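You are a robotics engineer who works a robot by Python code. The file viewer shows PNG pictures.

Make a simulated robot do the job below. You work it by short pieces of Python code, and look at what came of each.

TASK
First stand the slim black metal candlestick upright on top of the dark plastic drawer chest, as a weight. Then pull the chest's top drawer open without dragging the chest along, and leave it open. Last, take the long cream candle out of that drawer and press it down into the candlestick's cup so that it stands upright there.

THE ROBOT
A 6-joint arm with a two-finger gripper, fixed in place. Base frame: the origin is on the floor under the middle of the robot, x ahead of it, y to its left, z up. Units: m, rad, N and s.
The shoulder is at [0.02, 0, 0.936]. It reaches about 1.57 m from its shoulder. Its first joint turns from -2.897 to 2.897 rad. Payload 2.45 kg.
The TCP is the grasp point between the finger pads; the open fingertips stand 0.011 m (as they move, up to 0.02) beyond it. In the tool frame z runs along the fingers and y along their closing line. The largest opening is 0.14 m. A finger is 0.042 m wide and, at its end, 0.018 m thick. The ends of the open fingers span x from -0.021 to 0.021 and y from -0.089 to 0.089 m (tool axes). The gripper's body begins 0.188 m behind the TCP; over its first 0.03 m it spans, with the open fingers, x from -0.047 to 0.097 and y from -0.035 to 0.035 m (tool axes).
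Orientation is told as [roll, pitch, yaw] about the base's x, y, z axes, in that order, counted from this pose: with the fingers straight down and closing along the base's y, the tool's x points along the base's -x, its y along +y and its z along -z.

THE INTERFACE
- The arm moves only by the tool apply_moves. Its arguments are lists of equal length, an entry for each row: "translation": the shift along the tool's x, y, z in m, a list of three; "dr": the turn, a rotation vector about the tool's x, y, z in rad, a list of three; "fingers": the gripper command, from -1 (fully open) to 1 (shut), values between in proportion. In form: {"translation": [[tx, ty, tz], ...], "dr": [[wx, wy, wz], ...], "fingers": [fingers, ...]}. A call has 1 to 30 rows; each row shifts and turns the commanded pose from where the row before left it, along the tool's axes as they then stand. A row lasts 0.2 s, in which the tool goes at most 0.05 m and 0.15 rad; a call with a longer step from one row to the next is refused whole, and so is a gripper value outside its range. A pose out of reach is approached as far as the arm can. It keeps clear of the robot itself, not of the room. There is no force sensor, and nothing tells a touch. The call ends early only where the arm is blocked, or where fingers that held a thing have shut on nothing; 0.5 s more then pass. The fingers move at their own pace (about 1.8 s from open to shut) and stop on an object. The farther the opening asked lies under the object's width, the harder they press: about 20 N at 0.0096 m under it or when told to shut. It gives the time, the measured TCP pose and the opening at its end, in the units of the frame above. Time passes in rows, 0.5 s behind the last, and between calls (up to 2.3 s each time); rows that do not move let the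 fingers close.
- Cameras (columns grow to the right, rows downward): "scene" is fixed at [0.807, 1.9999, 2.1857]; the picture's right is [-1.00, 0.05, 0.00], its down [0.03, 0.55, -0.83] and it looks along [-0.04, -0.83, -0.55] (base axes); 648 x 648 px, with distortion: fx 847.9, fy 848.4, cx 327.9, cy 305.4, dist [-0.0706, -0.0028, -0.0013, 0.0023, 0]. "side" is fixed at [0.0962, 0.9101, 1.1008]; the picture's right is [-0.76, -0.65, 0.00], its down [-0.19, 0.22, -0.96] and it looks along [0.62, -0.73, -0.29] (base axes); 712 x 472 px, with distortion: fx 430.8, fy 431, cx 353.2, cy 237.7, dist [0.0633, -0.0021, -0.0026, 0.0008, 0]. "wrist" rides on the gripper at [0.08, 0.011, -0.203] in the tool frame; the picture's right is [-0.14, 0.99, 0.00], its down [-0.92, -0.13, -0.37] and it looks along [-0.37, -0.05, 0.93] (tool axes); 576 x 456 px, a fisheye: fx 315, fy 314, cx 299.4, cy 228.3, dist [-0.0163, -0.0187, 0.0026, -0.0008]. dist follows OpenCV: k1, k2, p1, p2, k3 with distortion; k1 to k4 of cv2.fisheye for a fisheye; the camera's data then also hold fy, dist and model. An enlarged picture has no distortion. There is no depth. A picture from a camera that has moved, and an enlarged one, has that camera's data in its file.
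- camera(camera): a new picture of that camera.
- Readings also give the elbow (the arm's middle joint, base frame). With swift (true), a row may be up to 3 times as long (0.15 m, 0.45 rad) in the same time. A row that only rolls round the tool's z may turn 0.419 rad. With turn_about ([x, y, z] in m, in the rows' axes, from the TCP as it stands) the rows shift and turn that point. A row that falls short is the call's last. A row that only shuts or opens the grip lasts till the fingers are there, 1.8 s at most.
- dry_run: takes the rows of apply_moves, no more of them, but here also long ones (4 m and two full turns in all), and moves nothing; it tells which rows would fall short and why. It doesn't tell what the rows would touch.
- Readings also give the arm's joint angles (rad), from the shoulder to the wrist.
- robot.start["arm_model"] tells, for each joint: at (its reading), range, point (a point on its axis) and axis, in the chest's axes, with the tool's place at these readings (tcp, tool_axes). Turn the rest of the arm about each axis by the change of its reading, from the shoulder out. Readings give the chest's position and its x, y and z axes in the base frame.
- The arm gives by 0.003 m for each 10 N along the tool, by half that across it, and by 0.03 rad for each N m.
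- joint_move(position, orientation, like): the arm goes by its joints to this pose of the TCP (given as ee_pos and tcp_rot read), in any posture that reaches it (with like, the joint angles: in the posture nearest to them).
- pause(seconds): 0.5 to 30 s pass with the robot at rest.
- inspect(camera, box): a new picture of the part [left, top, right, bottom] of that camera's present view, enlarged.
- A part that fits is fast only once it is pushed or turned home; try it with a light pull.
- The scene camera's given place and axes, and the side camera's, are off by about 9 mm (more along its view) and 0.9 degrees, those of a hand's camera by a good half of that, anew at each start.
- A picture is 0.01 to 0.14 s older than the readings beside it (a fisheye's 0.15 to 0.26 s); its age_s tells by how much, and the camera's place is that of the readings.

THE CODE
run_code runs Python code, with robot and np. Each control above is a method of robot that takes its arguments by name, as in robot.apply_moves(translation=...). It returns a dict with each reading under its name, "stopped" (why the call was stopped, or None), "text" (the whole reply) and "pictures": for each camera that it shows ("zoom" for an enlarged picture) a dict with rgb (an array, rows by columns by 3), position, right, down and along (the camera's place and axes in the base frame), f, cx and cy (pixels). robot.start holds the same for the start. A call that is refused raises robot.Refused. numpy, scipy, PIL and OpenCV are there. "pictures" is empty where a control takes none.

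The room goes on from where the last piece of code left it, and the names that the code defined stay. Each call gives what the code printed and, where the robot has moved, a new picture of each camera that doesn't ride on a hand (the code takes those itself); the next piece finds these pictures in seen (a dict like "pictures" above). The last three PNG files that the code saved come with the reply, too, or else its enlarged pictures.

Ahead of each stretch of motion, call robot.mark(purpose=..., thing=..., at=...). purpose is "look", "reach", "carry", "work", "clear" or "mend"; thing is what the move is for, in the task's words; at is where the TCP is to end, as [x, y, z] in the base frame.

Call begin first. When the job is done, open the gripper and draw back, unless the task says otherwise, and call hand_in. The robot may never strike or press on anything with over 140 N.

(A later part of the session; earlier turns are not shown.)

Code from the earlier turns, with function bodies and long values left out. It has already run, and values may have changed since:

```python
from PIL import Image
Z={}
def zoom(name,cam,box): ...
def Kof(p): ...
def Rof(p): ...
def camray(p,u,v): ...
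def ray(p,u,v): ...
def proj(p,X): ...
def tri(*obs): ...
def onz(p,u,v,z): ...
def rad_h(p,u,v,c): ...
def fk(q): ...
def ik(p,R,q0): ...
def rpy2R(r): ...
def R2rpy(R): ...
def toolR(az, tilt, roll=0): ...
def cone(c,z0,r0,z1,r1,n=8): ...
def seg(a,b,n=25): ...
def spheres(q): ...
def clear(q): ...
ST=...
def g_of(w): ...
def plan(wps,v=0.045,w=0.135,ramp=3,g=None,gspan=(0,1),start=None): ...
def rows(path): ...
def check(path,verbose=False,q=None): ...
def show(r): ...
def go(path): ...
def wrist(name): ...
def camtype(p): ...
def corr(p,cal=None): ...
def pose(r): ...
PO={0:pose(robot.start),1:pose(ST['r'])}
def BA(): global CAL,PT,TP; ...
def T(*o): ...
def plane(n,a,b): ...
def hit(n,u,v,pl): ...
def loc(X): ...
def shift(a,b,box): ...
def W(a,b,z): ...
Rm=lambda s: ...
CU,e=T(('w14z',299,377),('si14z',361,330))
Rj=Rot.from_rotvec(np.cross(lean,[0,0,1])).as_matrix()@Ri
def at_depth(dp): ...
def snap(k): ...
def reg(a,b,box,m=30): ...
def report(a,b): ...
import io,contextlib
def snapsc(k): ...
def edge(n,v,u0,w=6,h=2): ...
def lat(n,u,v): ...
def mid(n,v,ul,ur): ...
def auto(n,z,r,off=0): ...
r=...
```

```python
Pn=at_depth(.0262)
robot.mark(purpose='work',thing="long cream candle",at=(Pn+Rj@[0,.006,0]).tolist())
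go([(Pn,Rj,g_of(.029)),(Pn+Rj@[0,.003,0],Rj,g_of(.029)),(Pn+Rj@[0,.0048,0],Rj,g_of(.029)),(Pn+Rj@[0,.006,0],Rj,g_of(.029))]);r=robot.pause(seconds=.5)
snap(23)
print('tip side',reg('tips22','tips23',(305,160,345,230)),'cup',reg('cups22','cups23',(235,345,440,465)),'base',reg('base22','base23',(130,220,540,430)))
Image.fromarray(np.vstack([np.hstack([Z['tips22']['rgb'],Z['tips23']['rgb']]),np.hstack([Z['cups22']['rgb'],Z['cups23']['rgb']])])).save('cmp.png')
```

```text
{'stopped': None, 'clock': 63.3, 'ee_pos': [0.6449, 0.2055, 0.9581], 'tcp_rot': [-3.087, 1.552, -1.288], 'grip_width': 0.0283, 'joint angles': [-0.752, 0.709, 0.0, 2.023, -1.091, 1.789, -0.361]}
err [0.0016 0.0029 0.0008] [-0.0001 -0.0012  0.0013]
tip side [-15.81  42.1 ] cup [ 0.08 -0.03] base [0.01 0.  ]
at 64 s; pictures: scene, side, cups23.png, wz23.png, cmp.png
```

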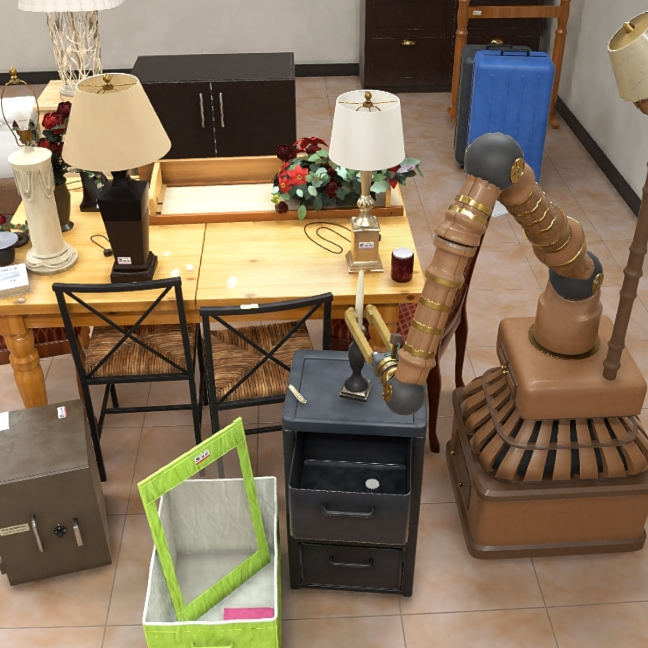

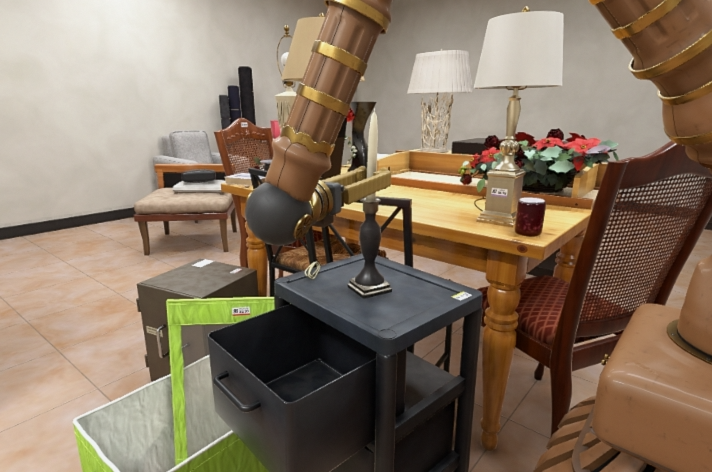

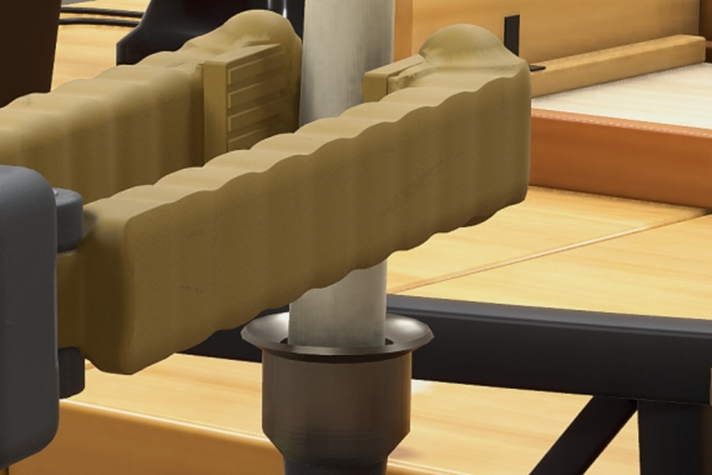

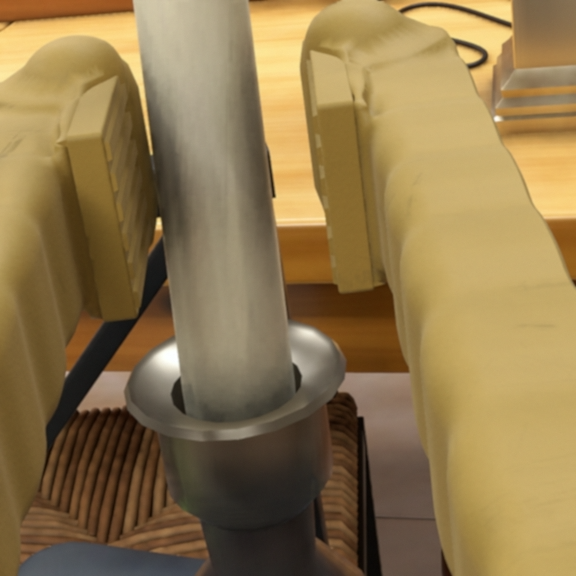

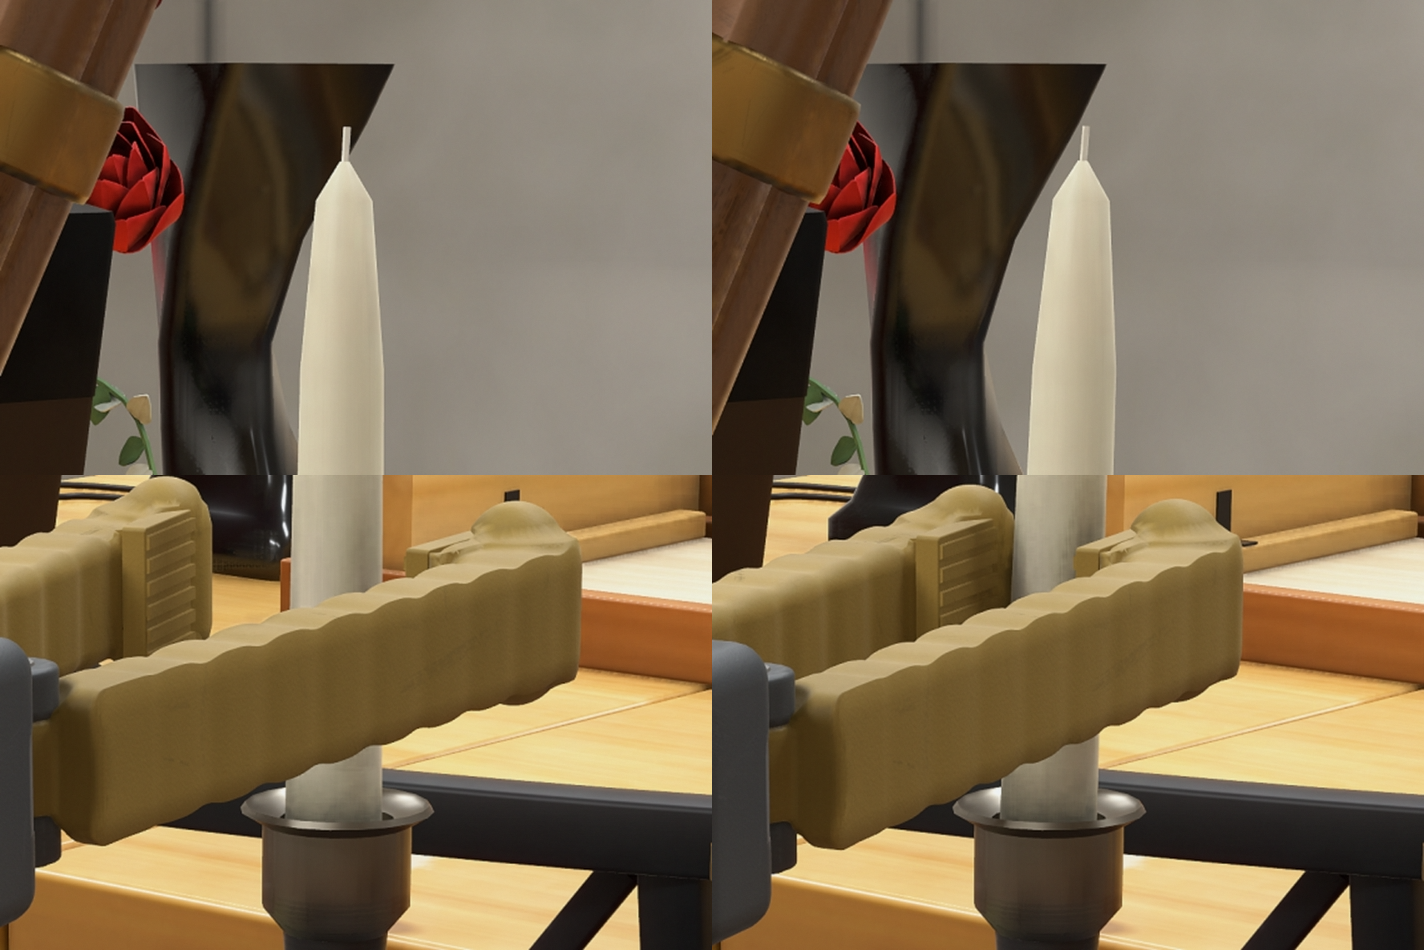

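```python
Pm=Pn+Rj@[0,0,.003]
robot.mark(purpose='work',thing="long cream candle",at=Pm.tolist())
path=[(Pn+Rj@[0,.0035,0],Rj,g_of(.029)),(Pn+Rj@[0,.001,.001],Rj,g_of(.029)),(Pm,Rj,g_of(.029)),(Pm,Rj,1.0),(Pm,Rj,1.0)]
path+=[(Pm+[0,0,h],Rj,1.0) for h in(.005,.016,.032,.05,.066,.075)]
go(path);r=robot.pause(seconds=.5);show(r);PO[24]=pose(r)
with contextlib.redirect_stdout(io.StringIO()):
    zoom('tips24','side',[335,55,410,105]);zoom('scA24','scene',[320,235,395,310]);zoom('wA24','wrist',[220,30,340,150])
    zoom('w24z','wrist',[268,280,363,375]);zoom('si24z','side',[325,155,415,215]);zoom('sc24z','scene',[327,280,387,340])
```

```text
{'stopped': None, 'clock': 67.0, 'ee_pos': [0.6508, 0.2016, 1.0317], 'tcp_rot': [3.107, 1.548, -1.379], 'grip_width': 0.0199, 'joint angles': [-0.744, 0.618, 0.0, 2.005, -1.122, 1.838, -0.464]}
err [ 0.001   0.0005 -0.0007] [-0.0044 -0.0004 -0.0005]
{'stopped': None, 'clock': 67.5, 'ee_pos': [0.6508, 0.2017, 1.0322], 'tcp_rot': [3.102, 1.548, -1.385], 'grip_width': 0.0199, 'joint angles': [-0.744, 0.616, 0.0, 2.004, -1.122, 1.84, -0.466]}
at 67 s; pictures: scene, side, w24z.png, si24z.png, sc24z.png
```

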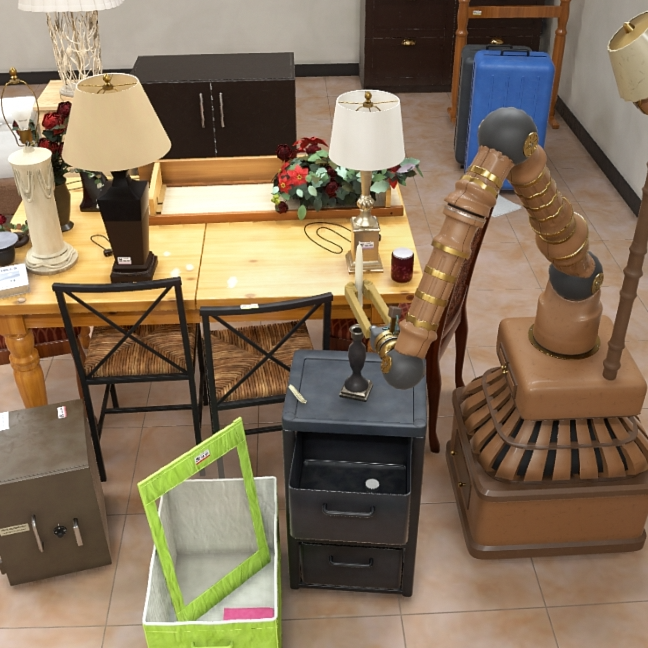

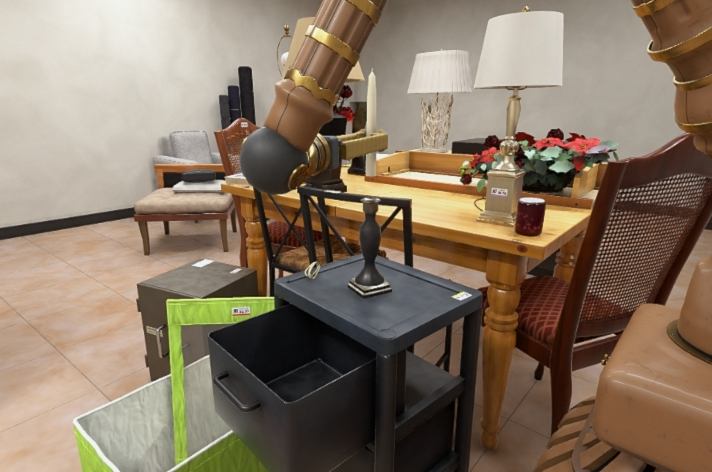

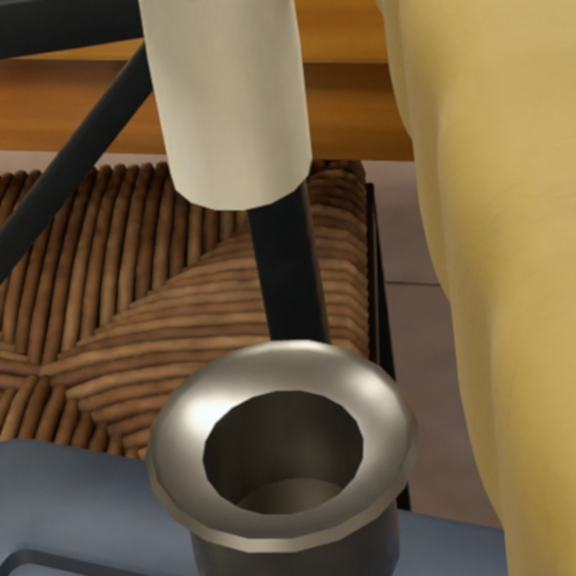

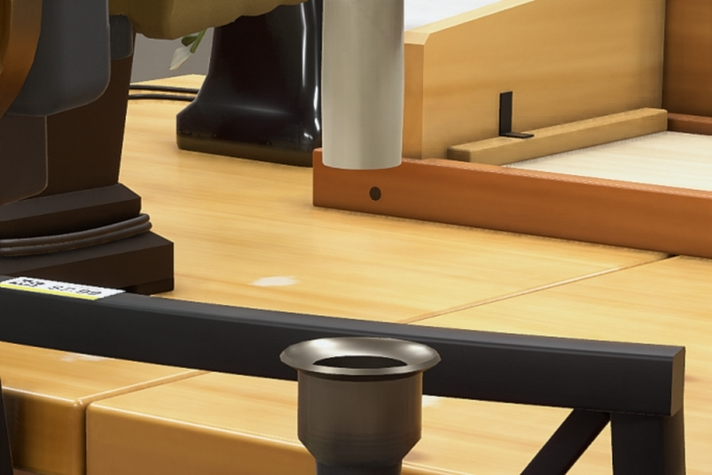

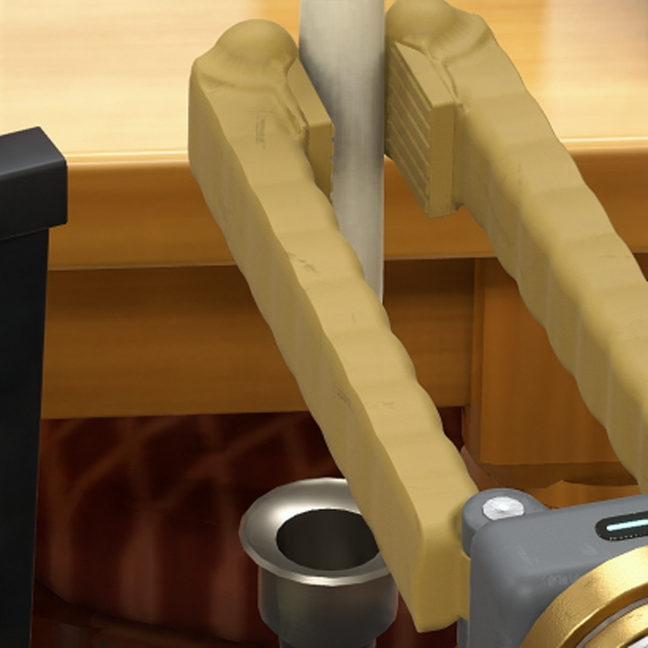

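```python
for n,z,r_,off in[('tips24',1.15,.0065,.001),('tips24',1.105,.0092,.001),('si24z',.985,.011,0),('si24z',.962,.0107,0),('si24z',.892,.017,0),
 ('scA24',1.14,.007,.002),('scA24',1.10,.0092,.002),('scA24',1.065,.0098,.001),('wA24',1.14,.007,0),('wA24',1.105,.0092,0),('w24z',.98,.011,0),('w24z',.965,.0108,0),('w24z',.89,.017,0)]:
    try:print(auto(n,z,r_,off))
    except Exception as e:print(n,z,e)
FT2,e=T(('w24z',242,168),('si24z',362,163));CU3,e2=T(('w24z',283,441),('si24z',360,354));print(FT2,e,CU3,e2,FT2-CU3)
Image.fromarray(np.hstack([Z['tips24']['rgb'],Z['scA24']['rgb'][:475]])).save('cmp.png')
```

```text
tips24 z 1.150 off -0.62 w 12.80
tips24 z 1.105 off -0.44 w 18.51
si24z z 0.985 off -0.18 w 21.96
si24z z 0.962 off -0.12 w 21.19
si24z z 0.892 off 0.13 w 33.78
scA24 z 1.140 off 0.53 w 14.69
scA24 z 1.100 off 0.49 w 18.61
scA24 z 1.065 off 0.39 w 19.64
wA24 z 1.140 off 0.01 w 14.97
wA24 z 1.105 off 0.08 w 18.61
w24z z 0.980 off 0.47 w 22.23
w24z z 0.965 off 0.52 w 21.50
w24z z 0.890 off 0.46 w 34.15
[0.6516 0.1966 0.9597] [0.0002 0.0002] [0.6514 0.1969 0.9078] [0. 0.] [ 0.0003 -0.0003  0.0519]
at 67 s; pictures: cmp.png
```

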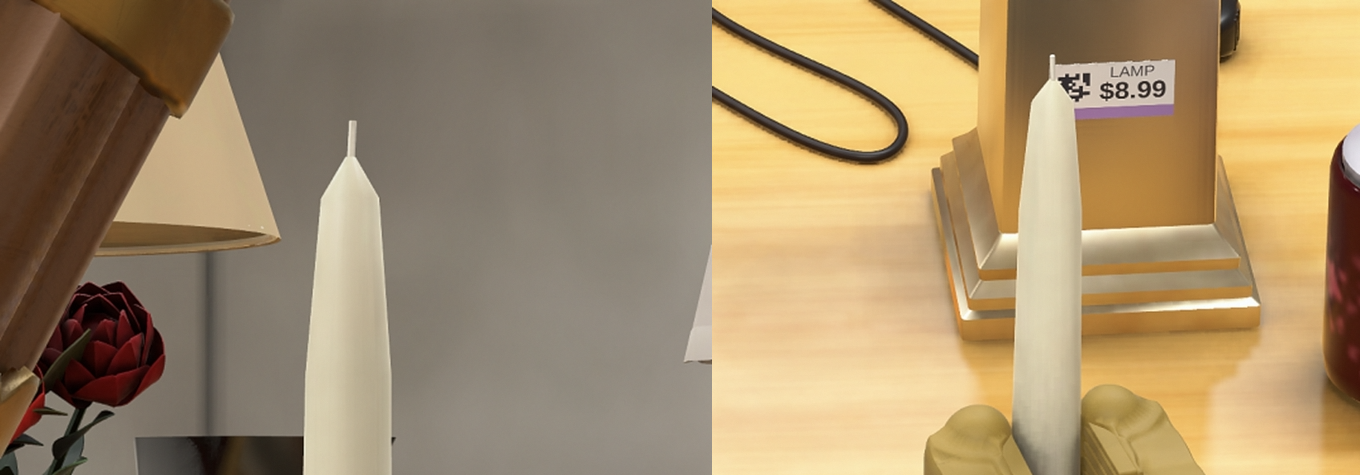

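```python
P24=ST['p'].copy()
def at2(dp):return P24+Rj@[0,0,.0007]+[0,0,-.0519-dp]
robot.mark(purpose='work',thing="long cream candle",at=at2(.030).tolist())
ds=[-.044,-.031,-.018,-.009,-.004,-.001,.002,.005,.008,.011,.014,.017,.0195,.0215,.0235,.0255,.0275,.029,.030,.030]
go([(at2(d),Rj,1.0) for d in ds]);r=robot.pause(seconds=.5);show(r)
snap(25)
print('tip side',reg('tips21','tips25',(305,160,345,230)),'base',reg('base21','base25',(130,220,540,430)))
k=25;print(mid(f'tips{k}',220,315,373),'|',mid(f'tips{k}',440,300,384),'|',mid(f'cups{k}',305,287,383))
```

```text
{'stopped': None, 'clock': 71.5, 'ee_pos': [0.651, 0.2017, 0.956], 'tcp_rot': [-3.037, 1.546, -1.239], 'grip_width': 0.0197, 'joint angles': [-0.742, 0.716, 0.0, 2.016, -1.1, 1.791, -0.361]}
err [0.001  0.0013 0.0055] [-0.0054 -0.0041  0.0003]
{'stopped': None, 'clock': 72.0, 'ee_pos': [0.651, 0.2016, 0.956], 'tcp_rot': [-3.039, 1.546, -1.24], 'grip_width': 0.0197, 'joint angles': [-0.742, 0.716, 0.0, 2.016, -1.1, 1.789, -0.361]}
tip side [1.2  0.37] base [0.02 0.02]
tips25 z 1.0753 off 0.07 w 12.63 | tips25 z 1.0292 off 0.05 w 18.45 | cups25 z 0.9132 off -0.31 w 21.74
at 72 s; pictures: scene, side, tips25.png, cups25.png, wz25.png
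```

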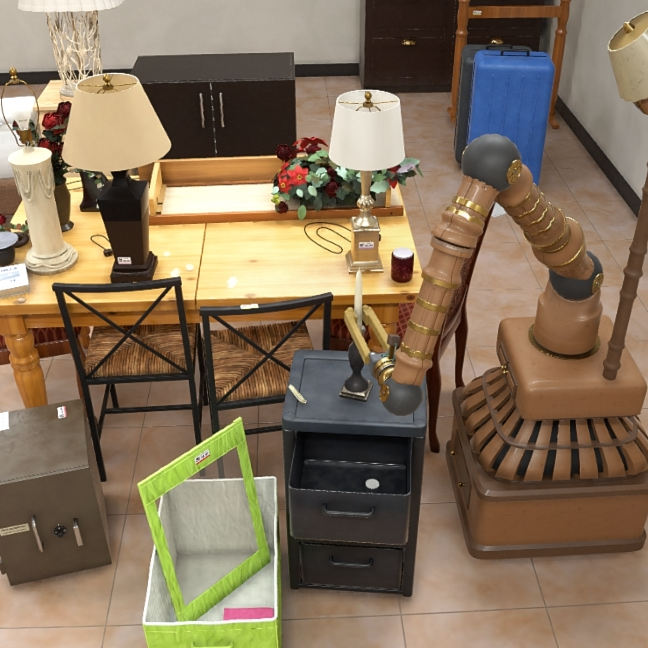

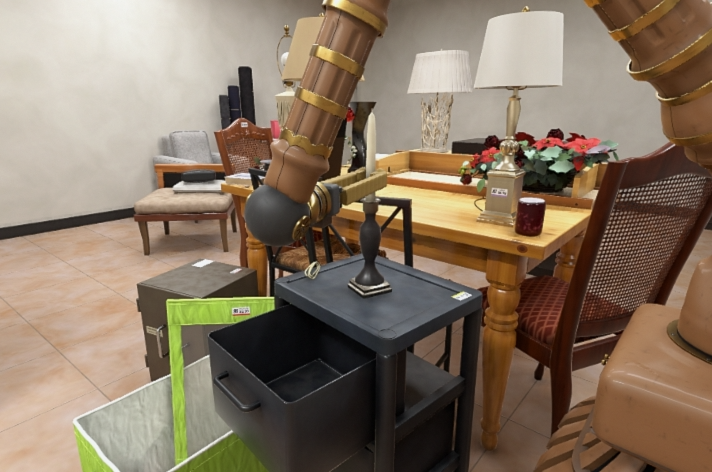

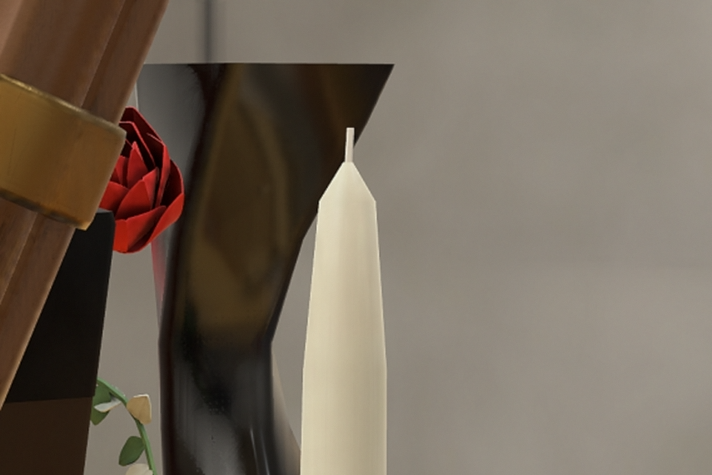

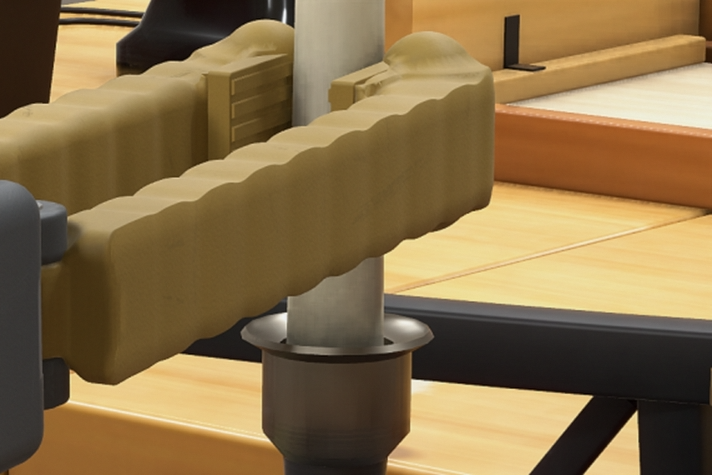

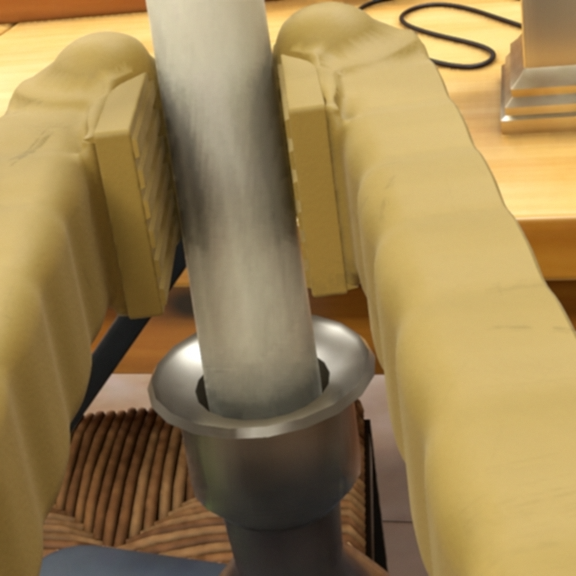

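```python
Pr=at2(.0262);Pe=Pr-.13*Rj[:,2]+[0,0,.02]
p_open=[(at2(.028),Rj,1.0),(Pr,Rj,1.0),(Pr,Rj,g_of(.06))]
p_mv=plan([(Pe,toolR(-77,8))],v=.035,ramp=3,g=-1.0,start=dict(p=Pr,R=Rj,g=g_of(.06)))
print(check(p_mv))
d=robot.dry_run(**rows(p_open+p_mv))['text'];print(d)
if 'every row' in d:
    robot.mark(purpose='clear',thing="long cream candle",at=Pe.tolist())
    go(p_open+p_mv);r=robot.pause(seconds=.5);show(r)
    snap(26);k=26;print(mid(f'tips{k}',220,315,373),'|',mid(f'tips{k}',440,300,384),'|',mid(f'cups{k}',305,287,383))
    with contextlib.redirect_stdout(io.StringIO()):
        zoom('fin_sc','scene',[265,300,445,480]);zoom('fin_si','side',[195,95,495,440]);zoom('fin_w','wrist',[170,30,430,380])
    print('chest shift px',reg('ref_sc','fin_sc',(55,170,230,460)))
```

```text
6 rows; min clearance {'wlamp': 0.467, 'blamp': 0.702, 'chair1': 0.252, 'chair2': 0.56, 'lid': 0.422, 'stick': 0.048, 'edge': 0.2, 'dfront': 0.252, 'dsides': 0.253, 'handle': 0.308} max dq [0.0344 0.0076 0.     0.0401 0.0399 0.0027 0.0281]
[-0.8761  0.6855  0.      1.8645 -0.9411  1.791  -0.4727]
every row is in reach
{'stopped': None, 'clock': 75.1, 'ee_pos': [0.6225, 0.3281, 0.9726], 'tcp_rot': [-0.002, 1.434, 1.798], 'grip_width': 0.1394, 'joint angles': [-0.876, 0.689, 0.0, 1.861, -0.944, 1.792, -0.473]}
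err [0.0017 0.0011 0.0007] [-0.0027 -0.0009  0.0023]
{'stopped': None, 'clock': 75.6, 'ee_pos': [0.6224, 0.3279, 0.9721], 'tcp_rot': [-0.002, 1.434, 1.798], 'grip_width': 0.1394, 'joint angles': [-0.876, 0.689, 0.0, 1.862, -0.944, 1.792, -0.471]}
tips26 z 1.0753 off -0.58 w 12.86 | tips26 z 1.0292 off -0.52 w 18.48 | cups26 z 0.9132 off -0.56 w 21.88
chest shift px [-0.01 -0.02]
at 76 s; pictures: scene, side, fin_sc.png, fin_si.png, fin_w.png
```

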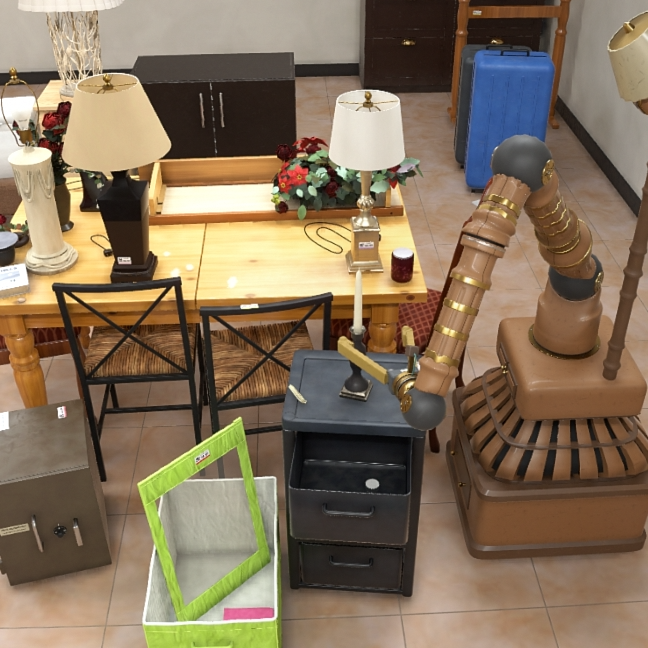

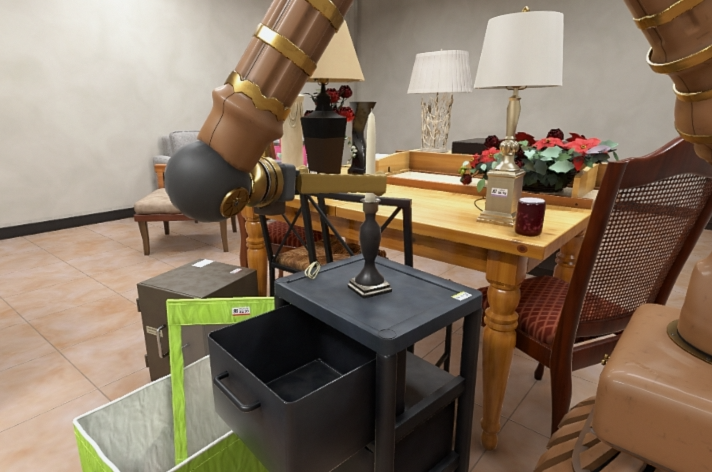

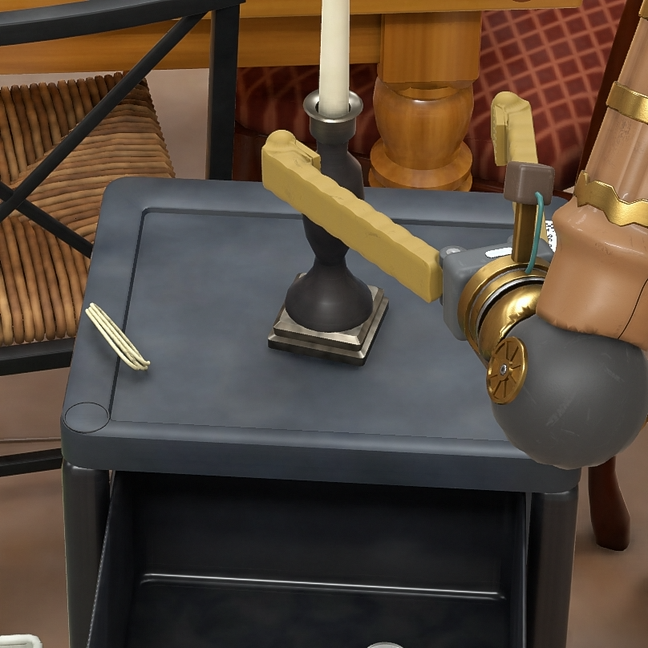

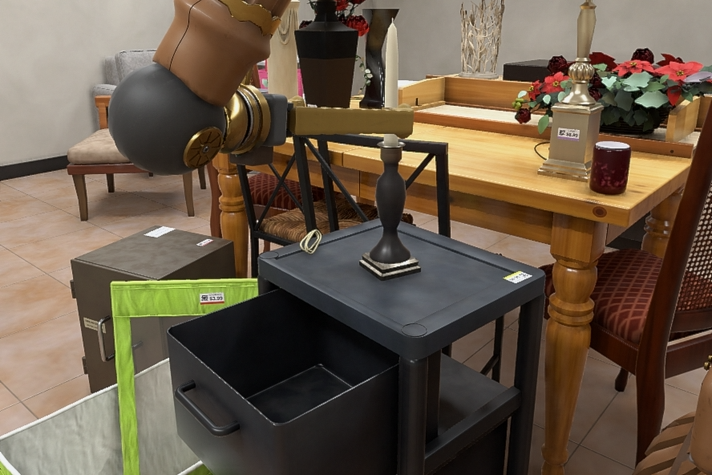

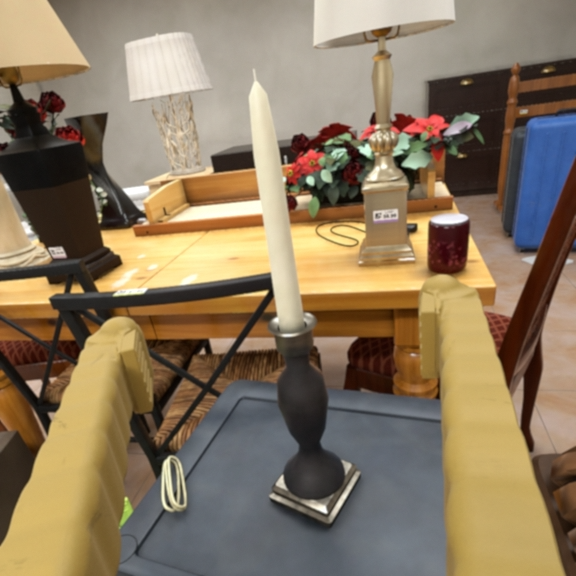

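Request:
hand_in()

```text
Handed in.
```

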